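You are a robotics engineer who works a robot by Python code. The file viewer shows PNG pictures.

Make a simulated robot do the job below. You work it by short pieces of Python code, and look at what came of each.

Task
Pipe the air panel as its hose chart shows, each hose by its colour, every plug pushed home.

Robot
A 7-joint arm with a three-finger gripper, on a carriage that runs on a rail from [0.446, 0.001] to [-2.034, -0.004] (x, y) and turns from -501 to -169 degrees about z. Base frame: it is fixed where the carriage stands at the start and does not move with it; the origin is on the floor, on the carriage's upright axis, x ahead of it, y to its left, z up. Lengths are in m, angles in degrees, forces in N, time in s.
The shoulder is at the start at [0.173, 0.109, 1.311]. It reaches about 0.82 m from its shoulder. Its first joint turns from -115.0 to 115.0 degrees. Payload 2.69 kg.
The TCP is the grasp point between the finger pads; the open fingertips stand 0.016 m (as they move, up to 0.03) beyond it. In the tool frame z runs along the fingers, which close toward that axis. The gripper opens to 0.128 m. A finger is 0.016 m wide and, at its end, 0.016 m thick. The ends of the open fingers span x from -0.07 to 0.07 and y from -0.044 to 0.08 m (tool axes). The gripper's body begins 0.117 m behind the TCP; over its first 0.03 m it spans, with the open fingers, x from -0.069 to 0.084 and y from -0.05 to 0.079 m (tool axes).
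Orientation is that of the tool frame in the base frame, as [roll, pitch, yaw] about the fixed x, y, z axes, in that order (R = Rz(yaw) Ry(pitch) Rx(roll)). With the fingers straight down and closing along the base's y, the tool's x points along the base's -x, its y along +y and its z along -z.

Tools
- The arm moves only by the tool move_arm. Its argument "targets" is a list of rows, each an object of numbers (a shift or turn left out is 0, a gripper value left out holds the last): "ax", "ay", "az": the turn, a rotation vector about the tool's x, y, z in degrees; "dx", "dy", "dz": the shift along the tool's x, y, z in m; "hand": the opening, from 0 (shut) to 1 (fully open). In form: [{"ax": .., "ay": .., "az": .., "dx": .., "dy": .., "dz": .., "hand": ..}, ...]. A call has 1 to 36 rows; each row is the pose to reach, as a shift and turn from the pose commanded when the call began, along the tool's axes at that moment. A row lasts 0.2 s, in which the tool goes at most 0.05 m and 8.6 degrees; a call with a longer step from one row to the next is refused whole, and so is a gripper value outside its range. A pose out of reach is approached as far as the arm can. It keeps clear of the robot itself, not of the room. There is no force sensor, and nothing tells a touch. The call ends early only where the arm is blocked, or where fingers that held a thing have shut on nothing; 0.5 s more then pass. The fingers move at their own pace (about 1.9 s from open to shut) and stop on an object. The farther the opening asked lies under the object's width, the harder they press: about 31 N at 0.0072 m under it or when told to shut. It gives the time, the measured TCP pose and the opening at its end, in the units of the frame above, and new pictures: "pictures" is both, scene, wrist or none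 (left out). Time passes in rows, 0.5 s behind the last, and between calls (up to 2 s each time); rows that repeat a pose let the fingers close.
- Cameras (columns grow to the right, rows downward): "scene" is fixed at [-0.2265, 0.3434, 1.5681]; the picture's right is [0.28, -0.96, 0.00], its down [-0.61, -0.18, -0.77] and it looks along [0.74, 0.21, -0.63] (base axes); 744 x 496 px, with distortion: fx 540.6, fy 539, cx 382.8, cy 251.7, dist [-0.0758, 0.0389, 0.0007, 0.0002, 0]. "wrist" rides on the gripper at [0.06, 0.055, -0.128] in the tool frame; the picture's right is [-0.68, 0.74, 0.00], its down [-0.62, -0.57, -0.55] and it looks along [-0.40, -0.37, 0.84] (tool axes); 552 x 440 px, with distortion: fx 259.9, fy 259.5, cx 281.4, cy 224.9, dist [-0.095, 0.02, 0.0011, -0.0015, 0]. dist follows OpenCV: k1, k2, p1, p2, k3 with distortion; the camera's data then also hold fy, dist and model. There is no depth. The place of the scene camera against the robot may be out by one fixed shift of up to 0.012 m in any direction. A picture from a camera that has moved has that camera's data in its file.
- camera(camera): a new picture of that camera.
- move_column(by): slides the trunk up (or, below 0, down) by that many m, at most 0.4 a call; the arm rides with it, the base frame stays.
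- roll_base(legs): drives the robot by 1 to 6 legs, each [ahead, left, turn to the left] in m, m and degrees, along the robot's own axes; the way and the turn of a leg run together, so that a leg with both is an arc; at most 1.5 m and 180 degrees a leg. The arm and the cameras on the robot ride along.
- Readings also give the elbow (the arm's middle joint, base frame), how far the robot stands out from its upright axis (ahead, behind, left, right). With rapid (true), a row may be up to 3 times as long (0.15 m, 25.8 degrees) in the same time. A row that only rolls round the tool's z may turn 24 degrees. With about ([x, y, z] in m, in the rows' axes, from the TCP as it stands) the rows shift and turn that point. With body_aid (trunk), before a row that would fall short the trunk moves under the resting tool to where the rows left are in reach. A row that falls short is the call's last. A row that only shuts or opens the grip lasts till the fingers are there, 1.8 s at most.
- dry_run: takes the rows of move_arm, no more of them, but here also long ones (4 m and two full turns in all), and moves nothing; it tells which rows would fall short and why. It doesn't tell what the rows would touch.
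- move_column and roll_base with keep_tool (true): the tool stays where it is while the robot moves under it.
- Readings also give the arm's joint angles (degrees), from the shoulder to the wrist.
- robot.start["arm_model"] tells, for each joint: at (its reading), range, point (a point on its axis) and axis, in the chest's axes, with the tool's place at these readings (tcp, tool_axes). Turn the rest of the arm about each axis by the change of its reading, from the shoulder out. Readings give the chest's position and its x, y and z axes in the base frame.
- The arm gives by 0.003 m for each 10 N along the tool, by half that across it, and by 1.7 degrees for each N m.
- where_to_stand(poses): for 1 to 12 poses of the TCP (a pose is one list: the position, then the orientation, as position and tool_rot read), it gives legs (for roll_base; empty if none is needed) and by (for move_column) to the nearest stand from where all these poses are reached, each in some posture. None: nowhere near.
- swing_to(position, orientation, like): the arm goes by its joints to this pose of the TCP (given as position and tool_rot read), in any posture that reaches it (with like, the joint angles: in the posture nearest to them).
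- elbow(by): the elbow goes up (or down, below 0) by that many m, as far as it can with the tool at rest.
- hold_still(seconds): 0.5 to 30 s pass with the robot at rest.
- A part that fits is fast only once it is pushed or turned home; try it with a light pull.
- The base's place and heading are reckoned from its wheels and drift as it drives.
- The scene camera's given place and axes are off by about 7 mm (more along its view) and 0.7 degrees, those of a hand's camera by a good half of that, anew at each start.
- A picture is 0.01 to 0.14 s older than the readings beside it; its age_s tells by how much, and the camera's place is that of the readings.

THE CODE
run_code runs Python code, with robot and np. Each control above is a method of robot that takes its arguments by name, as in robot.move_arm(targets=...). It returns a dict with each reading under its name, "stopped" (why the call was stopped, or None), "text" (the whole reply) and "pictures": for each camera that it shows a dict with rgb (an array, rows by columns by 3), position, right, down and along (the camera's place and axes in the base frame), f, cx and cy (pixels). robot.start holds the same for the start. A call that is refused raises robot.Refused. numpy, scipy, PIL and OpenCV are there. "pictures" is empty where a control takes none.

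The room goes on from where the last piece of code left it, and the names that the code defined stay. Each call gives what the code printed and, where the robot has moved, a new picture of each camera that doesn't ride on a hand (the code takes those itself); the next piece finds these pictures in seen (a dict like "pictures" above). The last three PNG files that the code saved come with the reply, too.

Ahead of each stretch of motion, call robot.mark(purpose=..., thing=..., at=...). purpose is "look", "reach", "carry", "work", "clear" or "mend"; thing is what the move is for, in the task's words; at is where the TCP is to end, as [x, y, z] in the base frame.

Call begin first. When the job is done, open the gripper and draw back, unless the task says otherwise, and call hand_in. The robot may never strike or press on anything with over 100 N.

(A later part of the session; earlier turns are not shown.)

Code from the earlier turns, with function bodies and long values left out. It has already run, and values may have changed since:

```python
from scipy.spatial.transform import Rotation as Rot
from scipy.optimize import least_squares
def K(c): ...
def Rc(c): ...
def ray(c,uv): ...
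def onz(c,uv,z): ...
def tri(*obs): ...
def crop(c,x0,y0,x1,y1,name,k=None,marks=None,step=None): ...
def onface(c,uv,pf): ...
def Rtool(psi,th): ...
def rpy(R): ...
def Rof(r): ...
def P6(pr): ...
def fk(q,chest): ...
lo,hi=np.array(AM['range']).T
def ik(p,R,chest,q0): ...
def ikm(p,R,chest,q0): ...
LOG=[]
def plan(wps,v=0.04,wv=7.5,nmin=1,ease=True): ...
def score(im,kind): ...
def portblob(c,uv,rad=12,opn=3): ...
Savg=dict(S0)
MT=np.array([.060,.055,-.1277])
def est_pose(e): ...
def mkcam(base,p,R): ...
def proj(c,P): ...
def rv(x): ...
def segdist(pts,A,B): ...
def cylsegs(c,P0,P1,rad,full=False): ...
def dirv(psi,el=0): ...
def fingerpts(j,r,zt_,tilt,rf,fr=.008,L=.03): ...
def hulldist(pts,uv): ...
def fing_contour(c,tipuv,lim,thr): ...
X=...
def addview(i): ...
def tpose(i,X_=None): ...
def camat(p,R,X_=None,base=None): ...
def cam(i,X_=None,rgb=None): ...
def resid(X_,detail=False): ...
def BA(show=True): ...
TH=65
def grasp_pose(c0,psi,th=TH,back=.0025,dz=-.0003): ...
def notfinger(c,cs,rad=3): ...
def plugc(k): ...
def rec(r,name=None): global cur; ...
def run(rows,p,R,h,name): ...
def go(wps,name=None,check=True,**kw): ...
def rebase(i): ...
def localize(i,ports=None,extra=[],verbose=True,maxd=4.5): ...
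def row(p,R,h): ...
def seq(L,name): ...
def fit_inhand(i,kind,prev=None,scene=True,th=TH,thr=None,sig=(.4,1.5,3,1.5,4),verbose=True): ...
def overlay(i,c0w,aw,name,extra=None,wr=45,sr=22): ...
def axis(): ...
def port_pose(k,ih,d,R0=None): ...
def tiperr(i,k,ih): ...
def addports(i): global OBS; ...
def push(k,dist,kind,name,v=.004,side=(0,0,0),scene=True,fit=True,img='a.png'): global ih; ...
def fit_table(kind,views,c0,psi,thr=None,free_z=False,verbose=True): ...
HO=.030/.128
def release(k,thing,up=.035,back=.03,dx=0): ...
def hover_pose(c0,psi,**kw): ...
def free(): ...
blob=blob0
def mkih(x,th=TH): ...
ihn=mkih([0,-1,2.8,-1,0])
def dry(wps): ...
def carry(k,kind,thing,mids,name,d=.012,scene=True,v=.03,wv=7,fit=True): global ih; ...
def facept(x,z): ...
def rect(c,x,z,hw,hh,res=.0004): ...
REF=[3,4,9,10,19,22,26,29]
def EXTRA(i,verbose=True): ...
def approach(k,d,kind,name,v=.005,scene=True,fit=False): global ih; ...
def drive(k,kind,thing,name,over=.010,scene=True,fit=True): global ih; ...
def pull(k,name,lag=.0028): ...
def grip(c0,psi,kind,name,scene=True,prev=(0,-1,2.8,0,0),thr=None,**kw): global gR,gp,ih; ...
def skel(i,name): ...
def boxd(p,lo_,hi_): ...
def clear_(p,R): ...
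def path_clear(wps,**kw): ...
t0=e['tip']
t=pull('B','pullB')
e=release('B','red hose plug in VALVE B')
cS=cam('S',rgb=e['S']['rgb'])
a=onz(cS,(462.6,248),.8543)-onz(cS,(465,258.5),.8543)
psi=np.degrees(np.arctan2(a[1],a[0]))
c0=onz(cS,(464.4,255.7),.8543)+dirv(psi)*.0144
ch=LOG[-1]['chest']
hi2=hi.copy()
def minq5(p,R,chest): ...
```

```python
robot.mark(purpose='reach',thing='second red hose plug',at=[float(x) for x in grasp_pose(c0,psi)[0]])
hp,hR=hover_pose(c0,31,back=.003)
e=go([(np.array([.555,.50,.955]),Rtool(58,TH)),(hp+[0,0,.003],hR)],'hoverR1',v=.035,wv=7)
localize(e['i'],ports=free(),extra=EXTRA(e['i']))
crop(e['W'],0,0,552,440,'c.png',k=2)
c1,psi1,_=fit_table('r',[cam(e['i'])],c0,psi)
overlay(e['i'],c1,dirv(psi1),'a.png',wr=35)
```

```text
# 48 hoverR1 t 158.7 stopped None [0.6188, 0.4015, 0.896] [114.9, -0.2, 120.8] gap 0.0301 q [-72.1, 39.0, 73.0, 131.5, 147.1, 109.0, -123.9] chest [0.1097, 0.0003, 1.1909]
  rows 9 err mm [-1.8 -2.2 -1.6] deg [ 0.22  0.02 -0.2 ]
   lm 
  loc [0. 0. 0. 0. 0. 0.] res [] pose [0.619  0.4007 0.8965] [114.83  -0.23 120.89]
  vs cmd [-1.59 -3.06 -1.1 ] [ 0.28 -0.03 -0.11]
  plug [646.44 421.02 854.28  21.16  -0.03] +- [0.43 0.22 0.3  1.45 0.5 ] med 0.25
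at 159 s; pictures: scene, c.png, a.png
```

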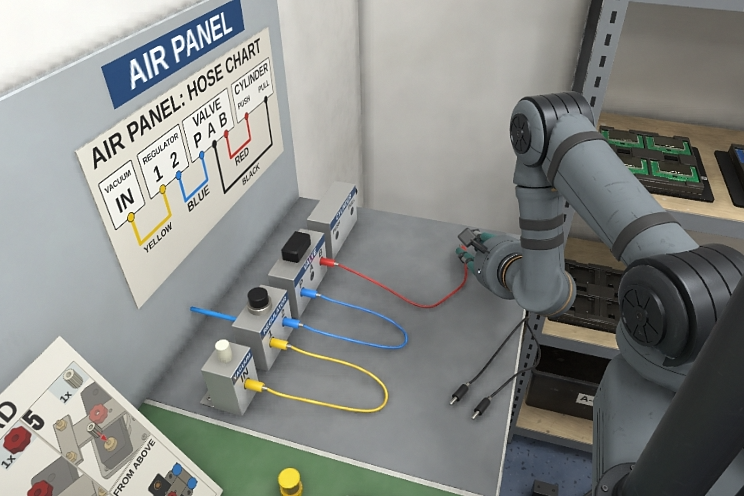

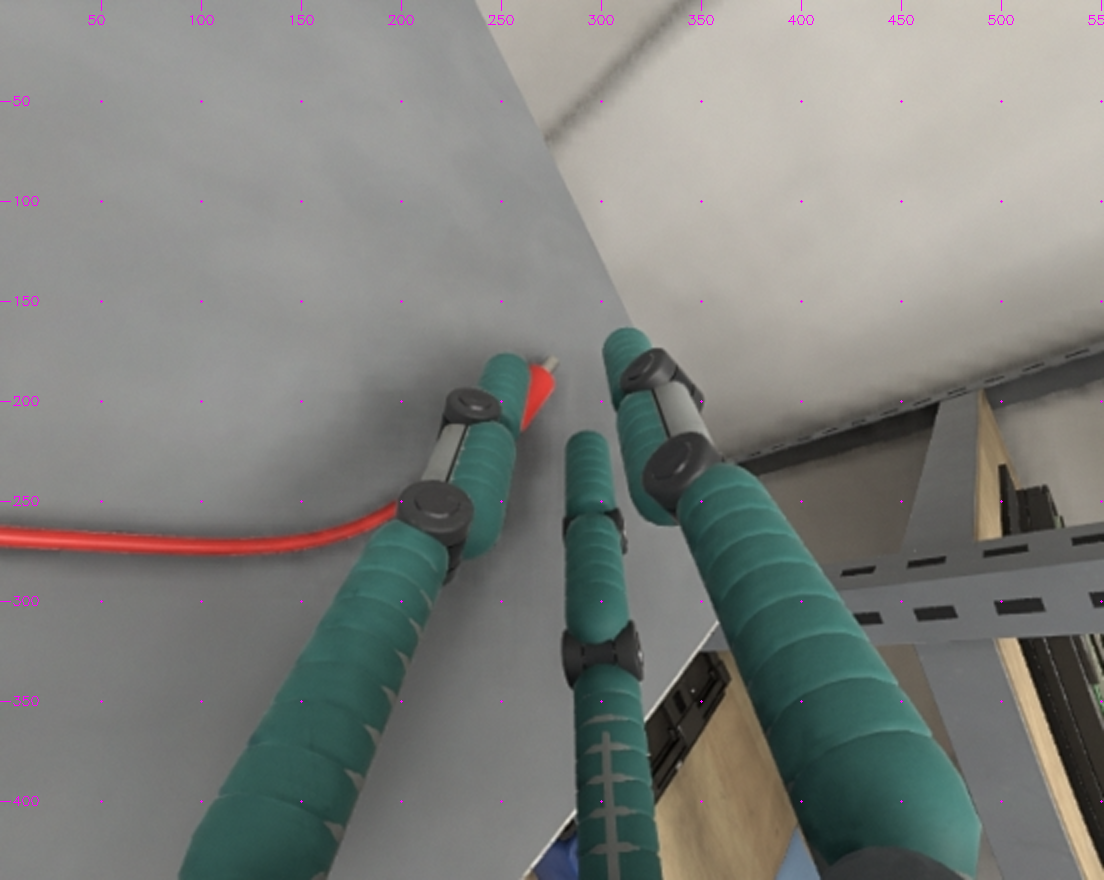

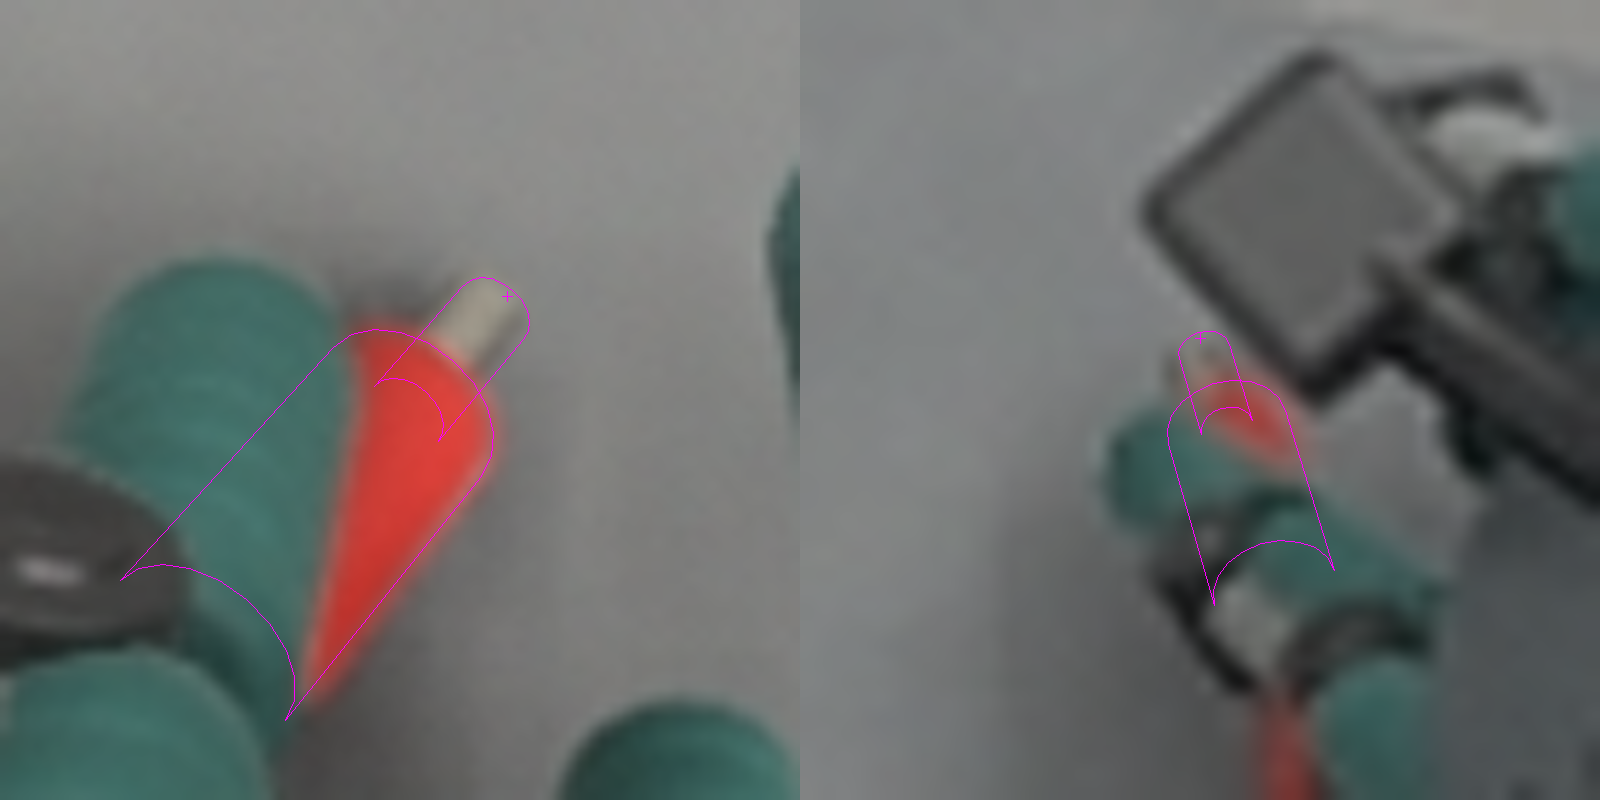

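```python
rebase(e['i'])
gp,gR=grasp_pose(c1,25,back=.003,dz=.0001)
dry([(gp+[0,0,.007],gR),(gp,gR),(gp+[0,0,.012],gR),grasp_pose(np.array([.635,.47,.89]),45)])
e=go([(gp-dirv(25)*.002+[0,0,.009],gR,HO)],'lowR1',v=.008,wv=3)
c1,psi1,_=fit_table('r',[cam(e['i'])],c1,psi1)
overlay(e['i'],c1,dirv(psi1),'a.png',wr=35)
p,R=tpose(e['i']);print(R.T@(c1-p)*1000)
```

```text
every row is in reach
# 49 lowR1 t 159.6 stopped None [0.6223, 0.4103, 0.8848] [115.4, 0.0, 115.0] gap 0.0301 q [-75.0, 35.3, 74.4, 126.2, 161.6, 102.2, -116.6] chest [0.11, 0.0001, 1.1909]
  rows 2 err mm [1.7 1.3 0.9] deg [-0.17  0.36 -0.  ]
  plug [647.92 420.14 854.2   22.59   1.09] +- [0.4  0.1  0.32 0.64 0.71] med 0.4
[ -2.1373 -15.8055  38.2632]
at 160 s; pictures: scene, a.png
```

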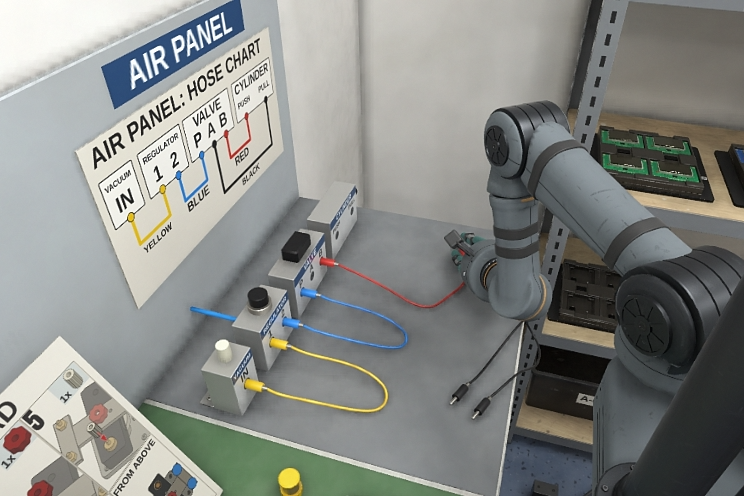

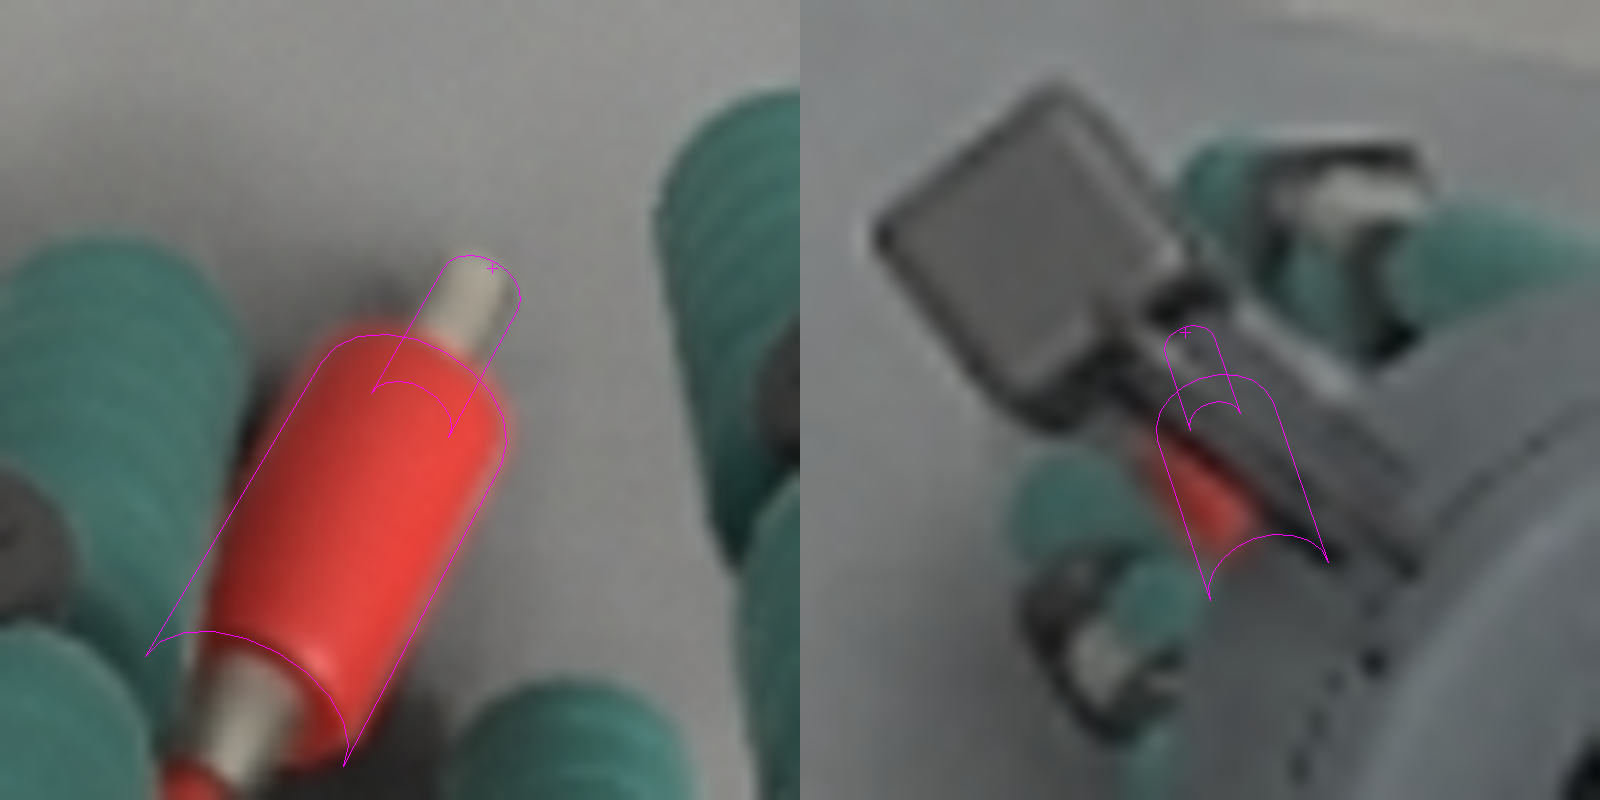

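```python
def fit_table(kind,views,c0,psi,thr=None,sz=.3,sp=.5,verbose=True,pts=None):
    h=X['dim'][1]/2000;rad=X['dim'][0]/1000;ob=[]
    for c in views:
        sc=c['f']>400;uv=proj(c,c0)[0];px=c['f']*.03/np.linalg.norm(c0-c['position'])
        cs=blob(c,uv,kind,opn=3 if sc else 5,rad=int(px*1.1)+4,thr=thr)[1];cs=notfinger(c,cs,1 if sc else 2)[::6]
        if pts is not None and not ob: cs=np.r_[cs,np.repeat(np.array(pts,float),2,0)]
        ob.append((c,cs,sc))
    def f(x):
        P=x[:3]/1000;a=dirv(x[3],x[4])*h
        return np.concatenate([[(x[2]-X['zp'][0])/sz,x[4]/sp]]+[segdist(cs,*cylsegs(c,P-a,P+a,rad,True))/.7 for c,cs,sc in ob])
    r=least_squares(f,np.r_[c0*1000,psi,0],loss='soft_l1');r=least_squares(f,r.x,loss='cauchy',f_scale=1.5)
    if verbose: print('  plug',r.x.round(2),'+-',np.sqrt(np.diag(np.linalg.pinv(r.jac.T@r.jac))).round(2),'med',np.median(r.fun[2:]).round(2))
    global LASTC;LASTC=ob
    return r.x[:3]/1000,r.x[3],r.x[4]
c2,psi2,el2=fit_table('r',[cam(49)],c1,psi1,sp=5)
c3,psi3,el3=fit_table('r',[cam(49)],c1,psi1,sp=5,sz=5)
overlay(49,c2,dirv(psi2,el2),'a.png',wr=40)
crop(LOG[49]['W'],240,160,310,240,'b.png',marks=LASTC[0][1])
print(LOG[49]['p'],LOG[49]['W']['position']-tpose(49)[1]@MT,fk(LOG[49]['q'],LOG[49]['chest'])[0])
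```

```text
plug [648.05 420.14 854.12  22.9    1.86] +- [0.46 0.1  0.37 0.66 0.72] med 0.38
  plug [657.09 419.91 846.22  26.42   5.64] +- [2.24 0.11 1.96 0.99 1.38] med 0.19
[0.6223 0.4103 0.8848] [0.6212 0.4103 0.8849] [0.6225 0.4098 0.8843]
at 160 s; pictures: a.png, b.png
```

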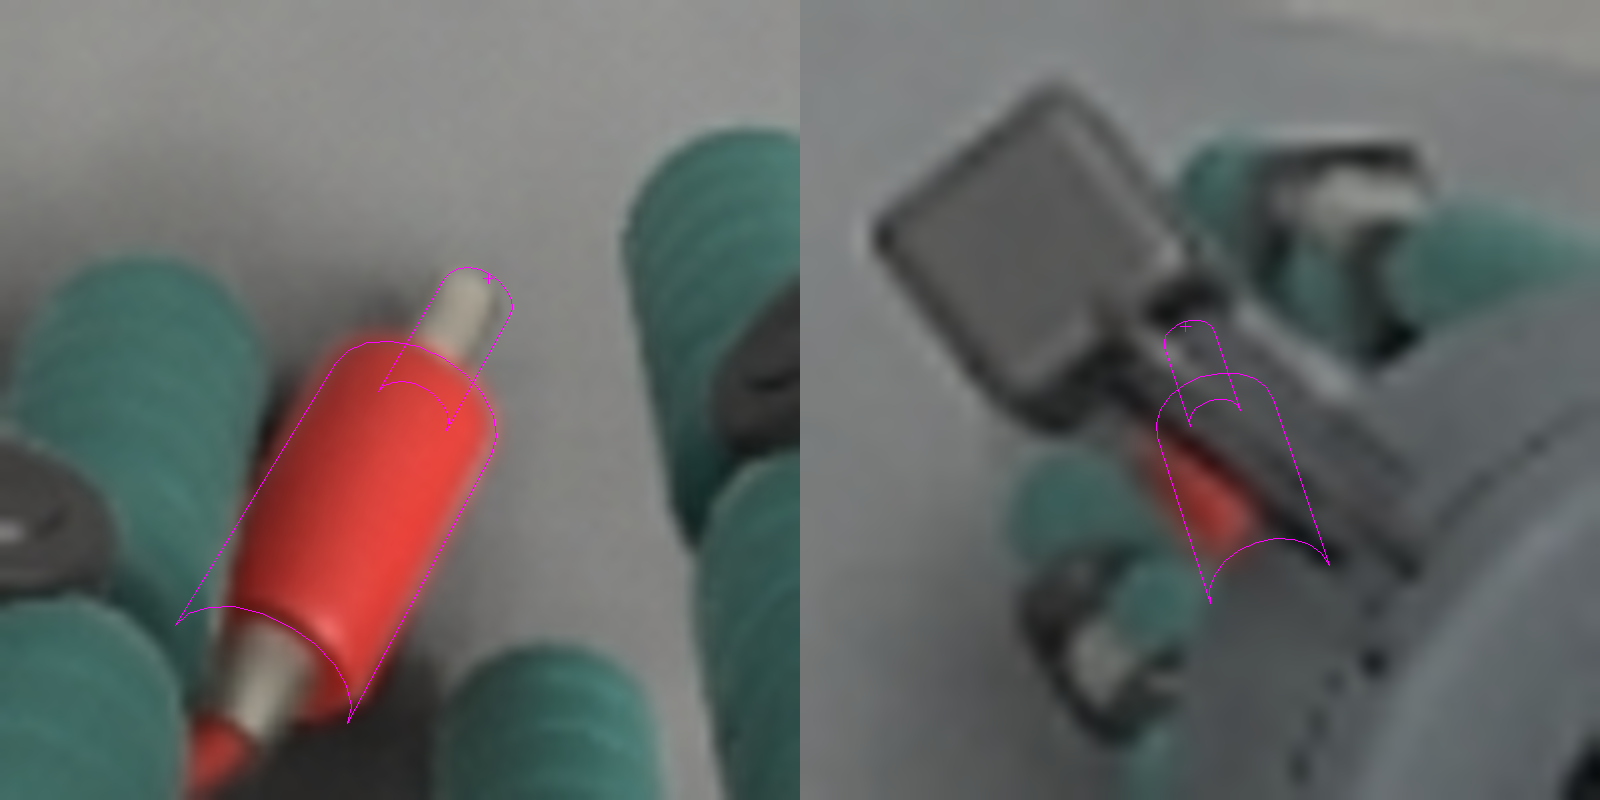

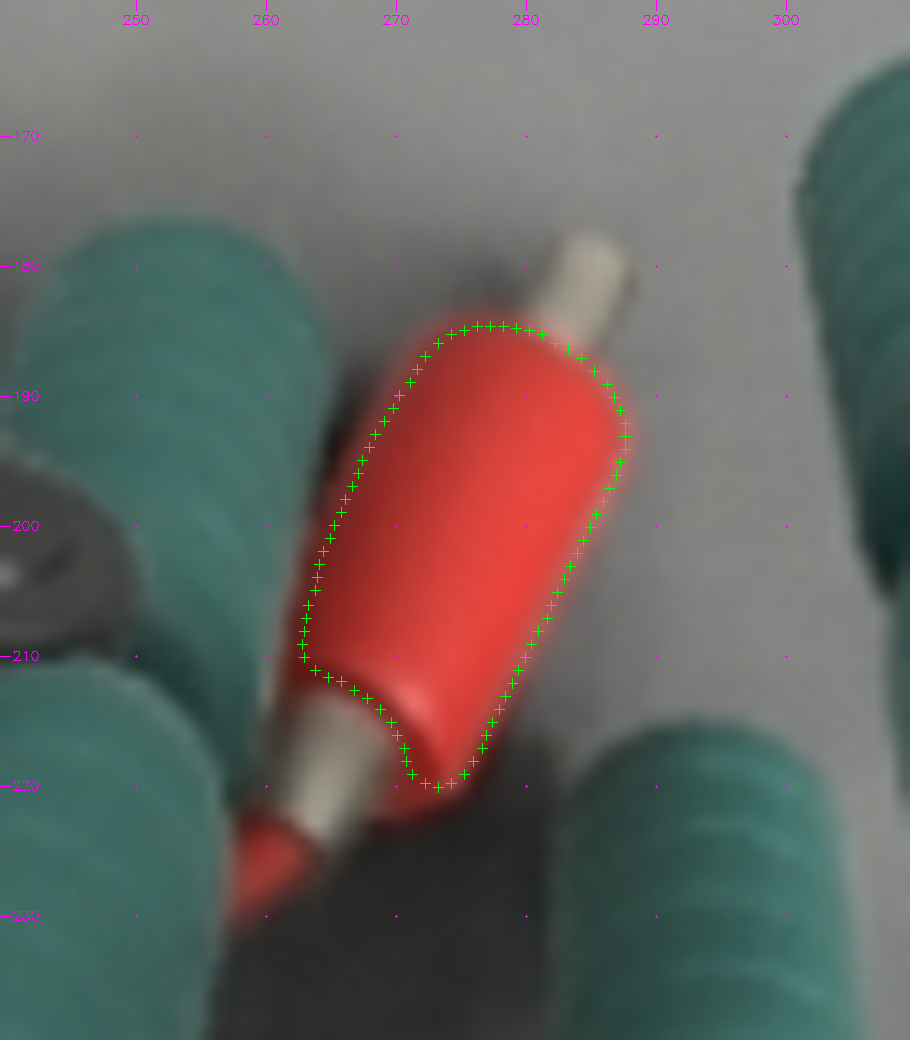

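```python
rebase(49)
c1=np.array([.6479,.4203,.8543])
gp,gR=grasp_pose(c1,25.3,back=.003,dz=.0001)
e=seq([(gp+[0,0,.006],gR,.027/.128),(gp+[0,0,.0025],gR,.0235/.128),(gp,gR,.020/.128),(gp,gR,0)],'gripR1')
ih=fit_inhand(e['i'],'r',prev=np.array([-.1,-.9,3,-2.5,0]),sig=(.2,.3,1.5,1.2,.5),scene=False)
p,R=tpose(e['i']);overlay(e['i'],p+R@ih[1],R@ih[2],'b.png',wr=35)
assert .0145<e['gap']<.019
e=carry('PUSH','r','red hose plug to CYLINDER PUSH',[([.636,.470,.890],43),([.592,.585,.898],78)],'prePUSH')
```

```text
# 50 gripR1 t 165.7 stopped None [0.6245, 0.4095, 0.8761] [114.5, 0.1, 115.1] gap 0.0162 q [-74.6, 35.4, 76.7, 124.4, 160.4, 103.8, -117.4] chest [0.1095, -0.0001, 1.191]
  rows 4 err mm [0.6 0.5 1.1] deg [ 0.12 -0.49 -0.2 ]
  in hand (left,up,ahead,yaw,pitch) [-1.12 -0.87  1.03 -5.06  0.4   0.    0.  ] +- [0.19 0.3  0.37 0.64 0.55 0.2  0.2 ] med 0.5 world c [0.6469 0.4186 0.855 ] dir [0.9395 0.3424 0.0148]
# 51 prePUSH t 169.3 stopped None [0.5814, 0.6056, 0.915] [115.3, -0.2, -175.0] gap 0.0162 q [-47.2, 11.4, 73.8, 84.4, 91.7, 64.7, -84.5] chest [0.1098, 0.0004, 1.191]
  rows 12 err mm [ 0.5  1.2 -0.7] deg [ 0.08  0.19 -0.17]
   lm 0.600/43:0.2,0.6 0.625/43:0.2,0.6 0.650/43:0.3,0.6 0.495/43:0.0,0.6 0.580/43:0.2,0.7 0.670/43:0.4,0.7
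    A [ 0.26 -0.81] 1.02
    PULL [ 0.9  -0.17] 0.97
  loc [-0.09  0.23 -0.77 -0.01  0.   -0.01] res [ 0.05 -0.04  0.07 -0.07  0.01 -0.06  0.02 -0.01 -0.04 -0.   -0.08 -0.06  0.04  0.07 -0.17  0.2 ] pose [0.5818 0.6054 0.9141] [ 115.25   -0.2  -175.06]
  vs cmd [ 0.95  0.97 -1.53] [ 0.13  0.2  -0.23]
  in hand (left,up,ahead,yaw,pitch) [-0.52 -1.01  1.3  -4.96  0.6  -0.13 -0.02] +- [0.27 0.47 0.51 0.52 0.5  0.22 0.15] med 0.25 world c [0.5802 0.63   0.8924] dir [0.0004 1.     0.0058]
  tip-port mm [  0.45 -10.76  -1.43] yaw 89.98 pitch 0.33
at 170 s; pictures: scene, b.png, a.png, c.png
```

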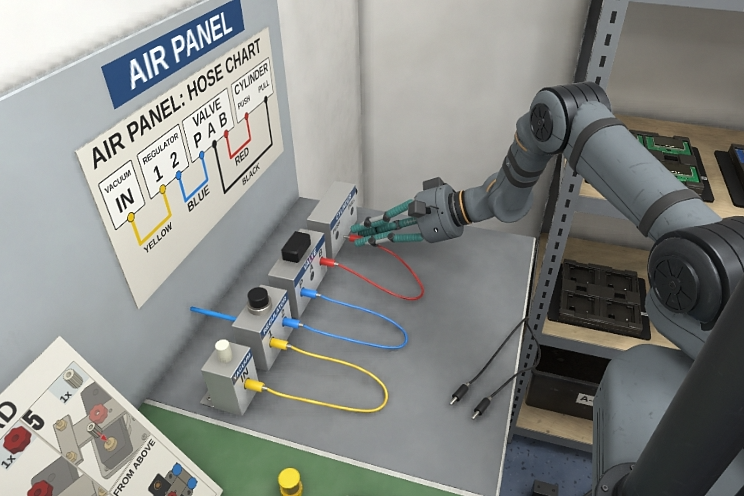

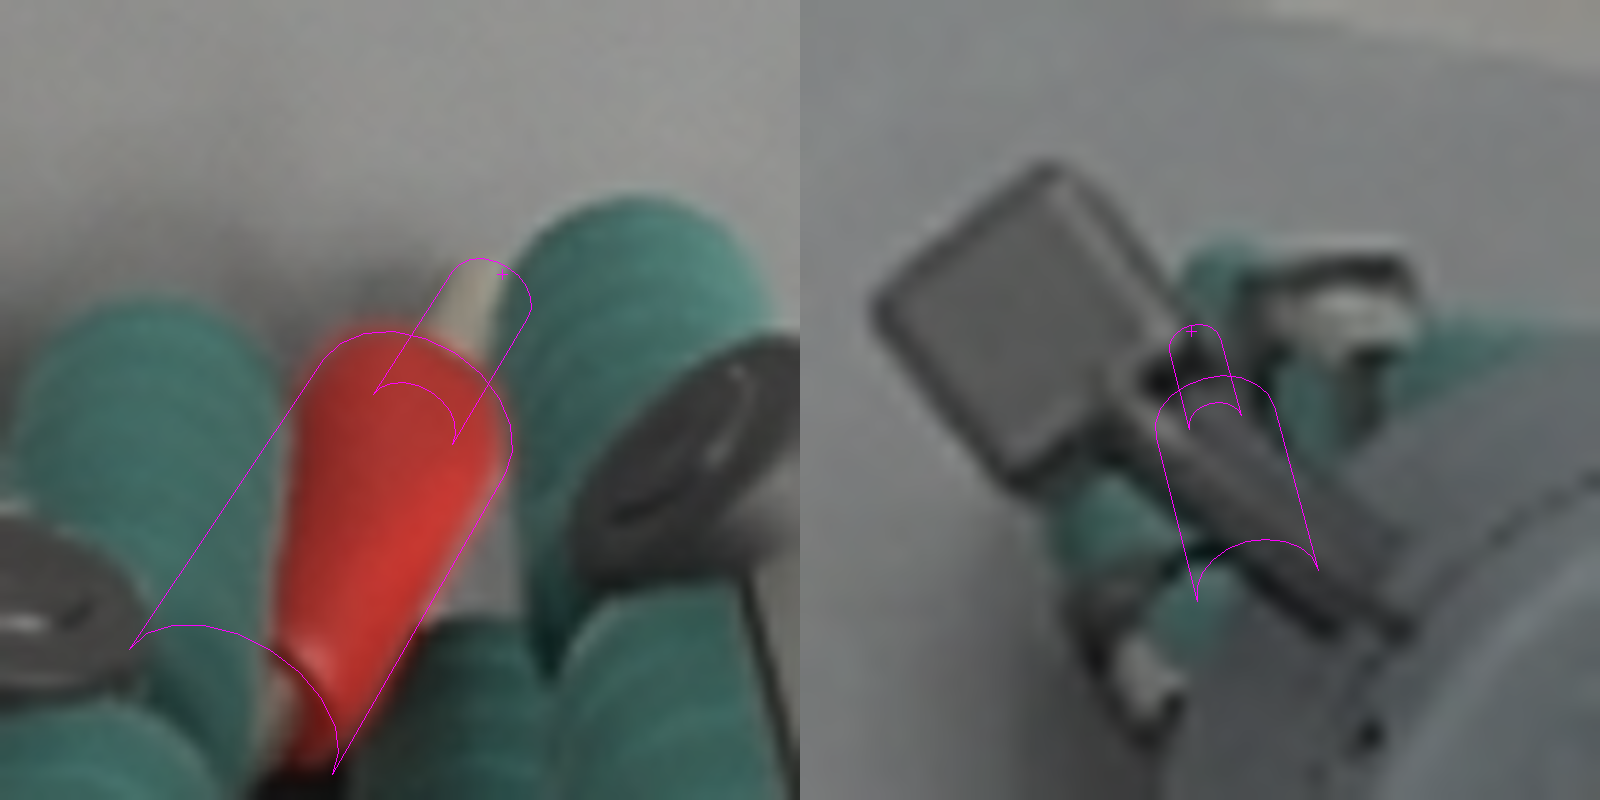

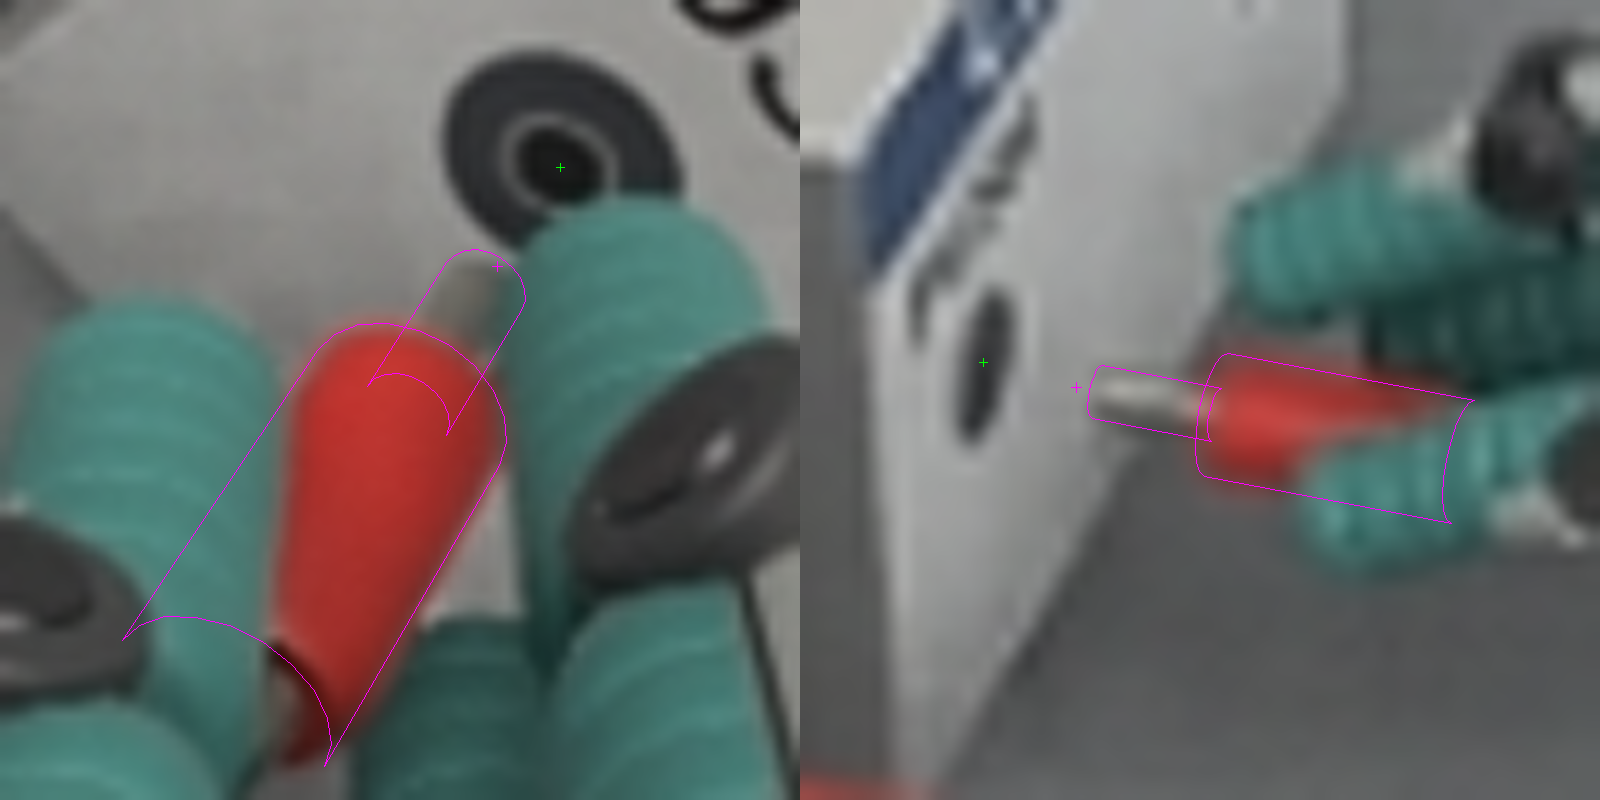

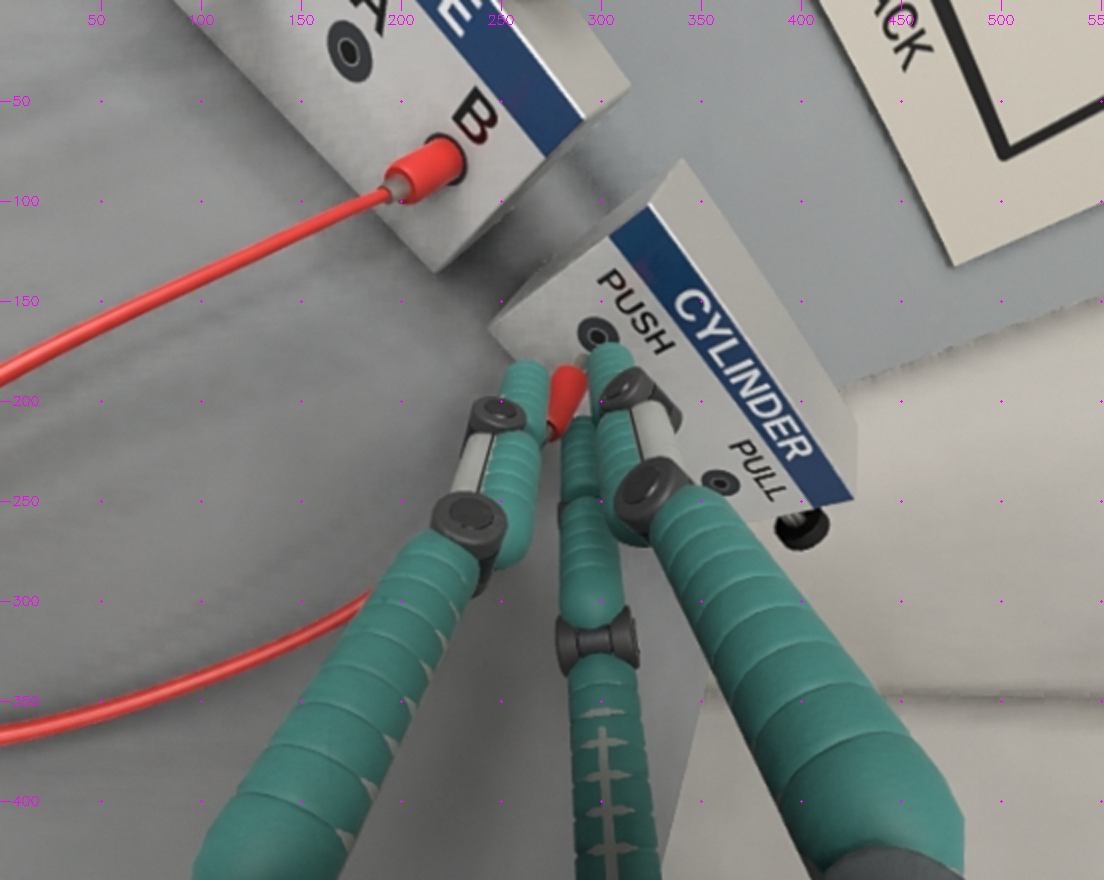

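```python
REF.append(51)
ih=mkih([-.7,-1.0,1.2,-4.6,.3])
e=approach('PUSH',.002,'r','mouthPUSH')
t=tiperr(e['i'],'PUSH',ih);assert np.hypot(t[0],t[2])<.0018 and t[1]<.0006
e=drive('PUSH','r','red hose plug into CYLINDER PUSH','homePUSH')
```

```text
# 52 mouthPUSH t 172.9 stopped None [0.5811, 0.6142, 0.9167] [115.6, 0.4, -175.3] gap 0.0162 q [-48.0, 11.1, 73.5, 83.5, 92.8, 63.3, -83.6] chest [0.1102, 0.0001, 1.1918]
  rows 2 err mm [-0. -0.  1.] deg [-0.27 -0.44 -0.01]
   lm 0.600/51:0.0,0.2 0.625/51:0.1,0.2 0.650/51:0.3,0.2 0.495/51:-0.1,0.3 0.670/51:0.3,0.1
    A [ 0.14 -0.5 ] 1.01
  loc [ 0.03  0.19 -0.36 -0.01 -0.02  0.02] res [ 0.04  0.05 -0.    0.01 -0.01 -0.09  0.02  0.04  0.01 -0.09 -0.07  0.04] pose [0.5803 0.6148 0.9163] [ 115.65    0.4  -175.24]
  vs cmd [-0.84  0.64  0.53] [-0.31 -0.44  0.05]
  tip-port mm [-0.72 -1.48  0.22] yaw 90.15 pitch -0.31
  tip-port mm [-0.72 -1.48  0.22] yaw 90.15 pitch -0.31
  tip-port mm [-0.72 -1.48  0.22] yaw 90.15 pitch -0.31
# 53 homePUSH t 175.3 stopped None [0.5824, 0.6345, 0.9163] [116.0, -0.4, -175.2] gap 0.0162 q [-48.1, 9.1, 75.6, 76.9, 91.8, 60.3, -76.4] chest [0.1098, -0.0022, 1.1903]
  rows 8 err mm [ 1.3 -8.9  0.6] deg [-0.73  0.33  0.1 ]
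    A [0.19 0.24] 1.01
  loc [-0.34  0.33 -0.27 -0.    0.    0.  ] res [-0.02  0.01 -0.   -0.04 -0.03 -0.03  0.03 -0.   -0.01  0.01] pose [0.5824 0.6341 0.9155] [ 115.96   -0.41 -175.17]
  vs cmd [ 1.3  -9.28 -0.2 ] [-0.69  0.34  0.13]
  in hand (left,up,ahead,yaw,pitch) [-0.22 -0.87  1.18 -4.28  1.43 -0.07  0.02] +- [0.28 0.47 0.51 0.6  0.76 0.19 0.15] med 0.24 world c [0.5804 0.6584 0.8937] dir [-0.0095  0.9999  0.0077]
  tip-port mm [ 0.35 17.59 -0.11] yaw 90.55 pitch 0.44
at 176 s; pictures: scene, b.png, a.png
```

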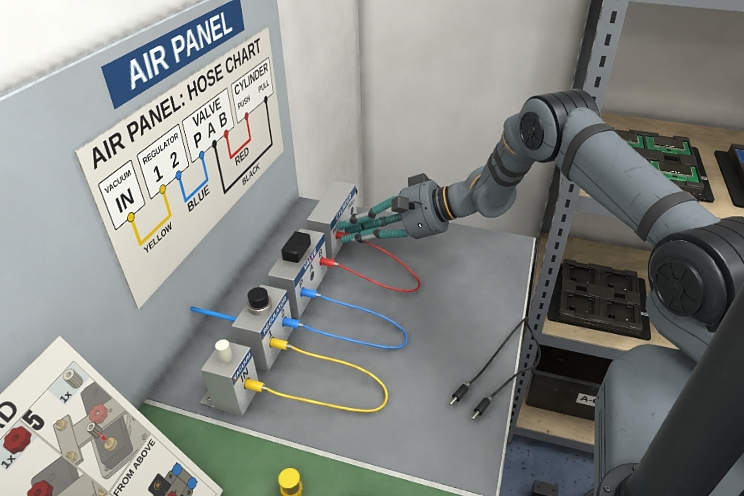

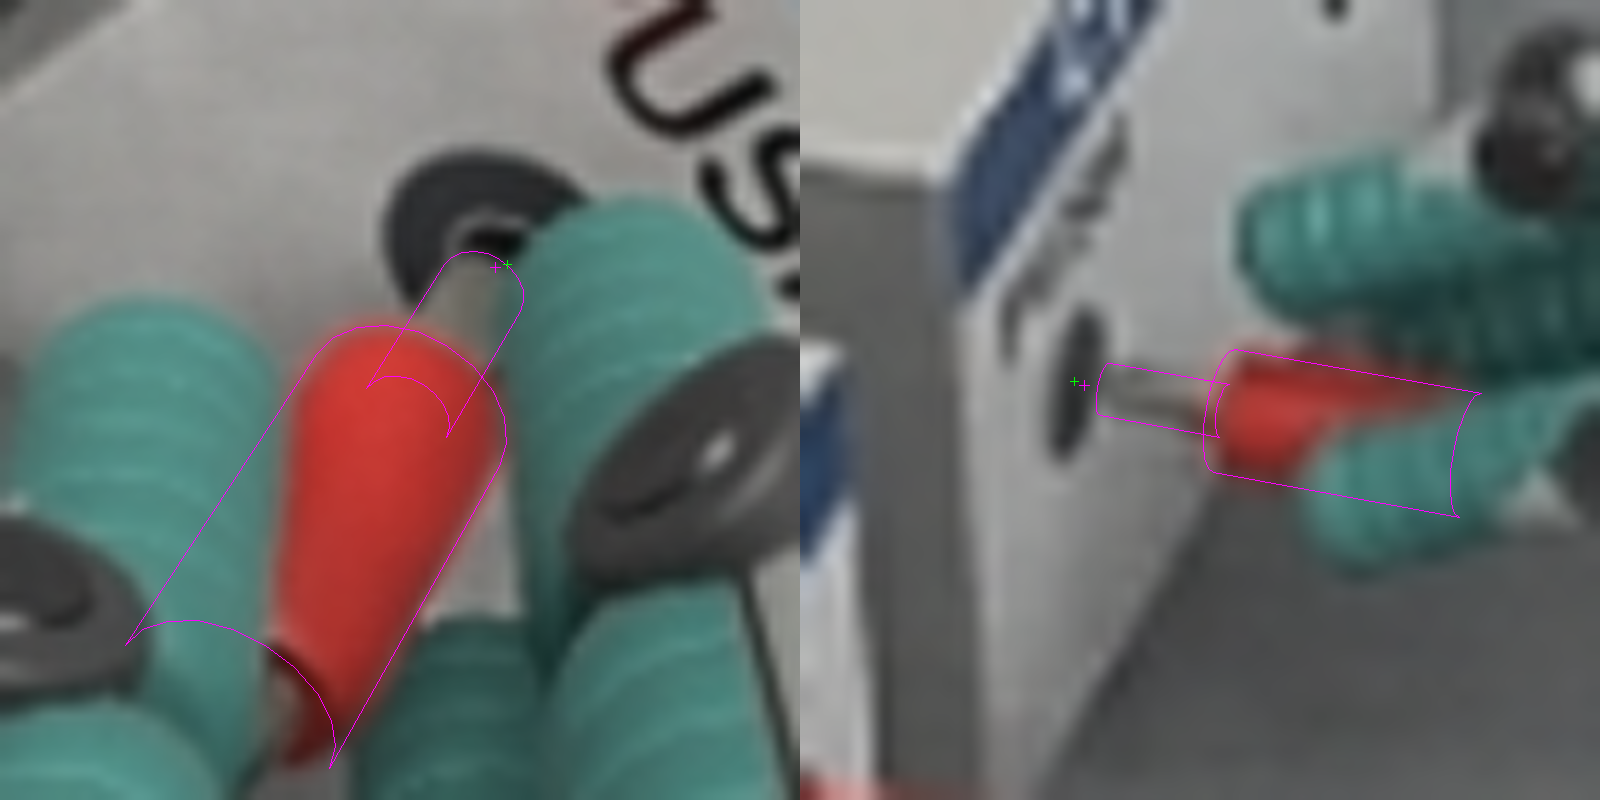

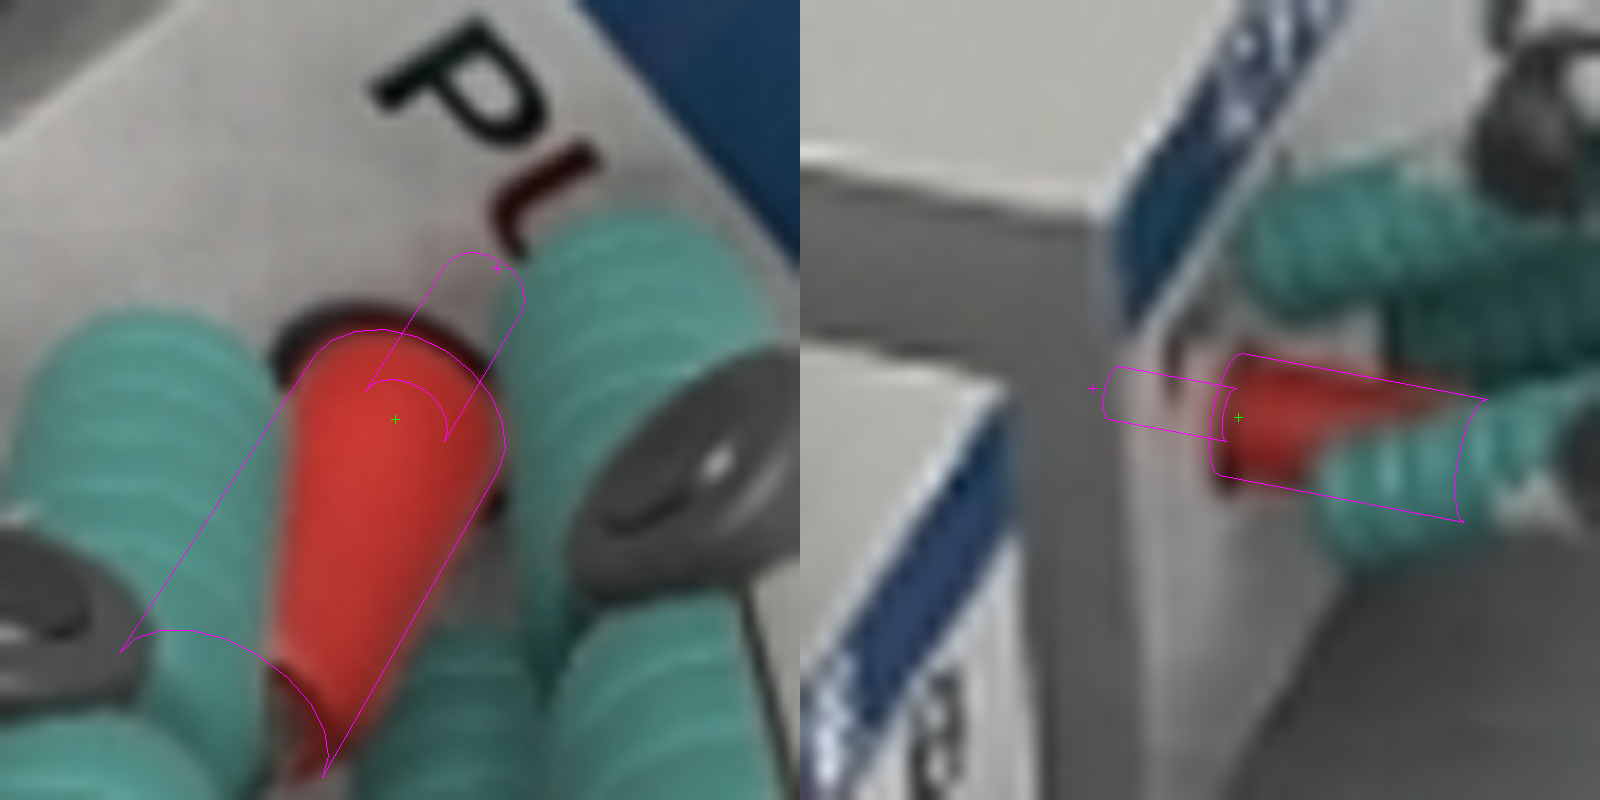

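```python
t0=e['tip']
t=pull('PUSH','pullPUSH');assert t[1]>t0[1]-.0006
e=release('PUSH','red hose plug in CYLINDER PUSH')
localize(e['i'],ports=free(),extra=EXTRA(e['i'],False))
overlay(e['i'],X['p_PUSH']/1000-axis()*.0144,axis(),'b.png')
cS=cam('S',rgb=e['S']['rgb'])
K1=fit_table('k',[cam(27),cS],onz(cS,(459.8,392),.8543),158,thr=-105)
K2=fit_table('k',[cam(34),cS],onz(cS,(482,406),.8543),158,thr=-105)
fit_table('k',[cS],K1[0],158,thr=-88)
fit_table('k',[cam('S',rgb=Savg['rgb'])],K1[0],158,thr=-88)
overlay(27,K1[0],dirv(K1[1]),'a.png',wr=60)
overlay(34,K2[0],dirv(K2[1]),'c.png',wr=60)
midsK1=[([.345,.395,.895],145),([.54,.50,.915],112),([.655,.595,.90],94)]
pp=port_pose('PULL',ihn,-.014)
W_=[(np.array([.44,.47,.955]),Rtool(128,TH)),hover_pose(*K1[:2]),grasp_pose(*K1[:2])]+[grasp_pose(np.array(m),ps) for m,ps in midsK1]+[port_pose('PULL',ihn,.012),port_pose('PULL',ihn,-.028),(pp[0]+[0,-.03,.035],pp[1])]
print([round(clear_(*w)*1000) for w in W_])
dry(W_+[(np.array([.45,.47,.955]),Rtool(150,TH)),grasp_pose(np.array([.29,.33,.8543]),210)])
```

```text
# 54 pullPUSH t 178.9 stopped None [0.5818, 0.6345, 0.9153] [115.2, -0.1, -175.5] gap 0.0162 q [-48.4, 9.8, 75.3, 78.9, 93.3, 61.8, -79.7] chest [0.1099, 0.0018, 1.1909]
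  rows 3 err mm [ 0.7  3.2 -0.4] deg [ 0.09  0.1  -0.21]
    A [ 0.14 -0.09] 1.01
  loc [-0.03 -0.1  -0.09  0.    0.01 -0.01] res [-0.02  0.01 -0.01  0.01  0.01  0.03 -0.01 -0.03  0.03 -0.  ] pose [0.582  0.6339 0.9149] [ 115.23   -0.13 -175.46]
  vs cmd [ 0.94  2.53 -0.84] [ 0.06  0.12 -0.17]
  tip-port mm [ 0.38 17.61 -0.03] yaw 90.25 pitch 1.19
# 55 relPUSH t 181.4 stopped None [0.5815, 0.6008, 0.951] [115.2, 0.0, -175.6] gap 0.0304 q [-47.5, 12.2, 66.7, 90.6, 91.4, 64.5, -83.7] chest [0.1099, 0.0012, 1.1907]
  rows 5 err mm [ 0.4 -0.5  0.3] deg [ 0.1  -0.   -0.31]
    A [-0.45 -0.22] 1.0
  loc [ 0.3   0.18  0.02  0.   -0.   -0.01] res [ 0.07  0.04 -0.01 -0.01 -0.03 -0.02] pose [0.5822 0.6002 0.9511] [ 115.19   -0.03 -175.59]
  vs cmd [ 1.05 -1.16  0.39] [ 0.1   0.03 -0.29]
  plug [312.35 364.19 866.72 154.74  -0.35] +- [0.24 0.08 0.63 0.4  0.62] med 8.71
  plug [300.9  327.85 870.38 153.68   0.08] +- [0.23 0.08 0.51 0.52 0.45] med 10.32
  plug [301.06 361.46 854.31 154.9   -0.2 ] +- [0.48 0.32 0.3  1.71 0.55] med 0.82
  plug [300.36 362.18 854.3  156.75  -0.12] +- [0.44 0.26 0.3  1.45 0.51] med 0.28
[143, 166, 174, 165, 94, 80, 98, 127, 96]
every row is in reach
at 181 s; pictures: scene, b.png, a.png, c.png
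```

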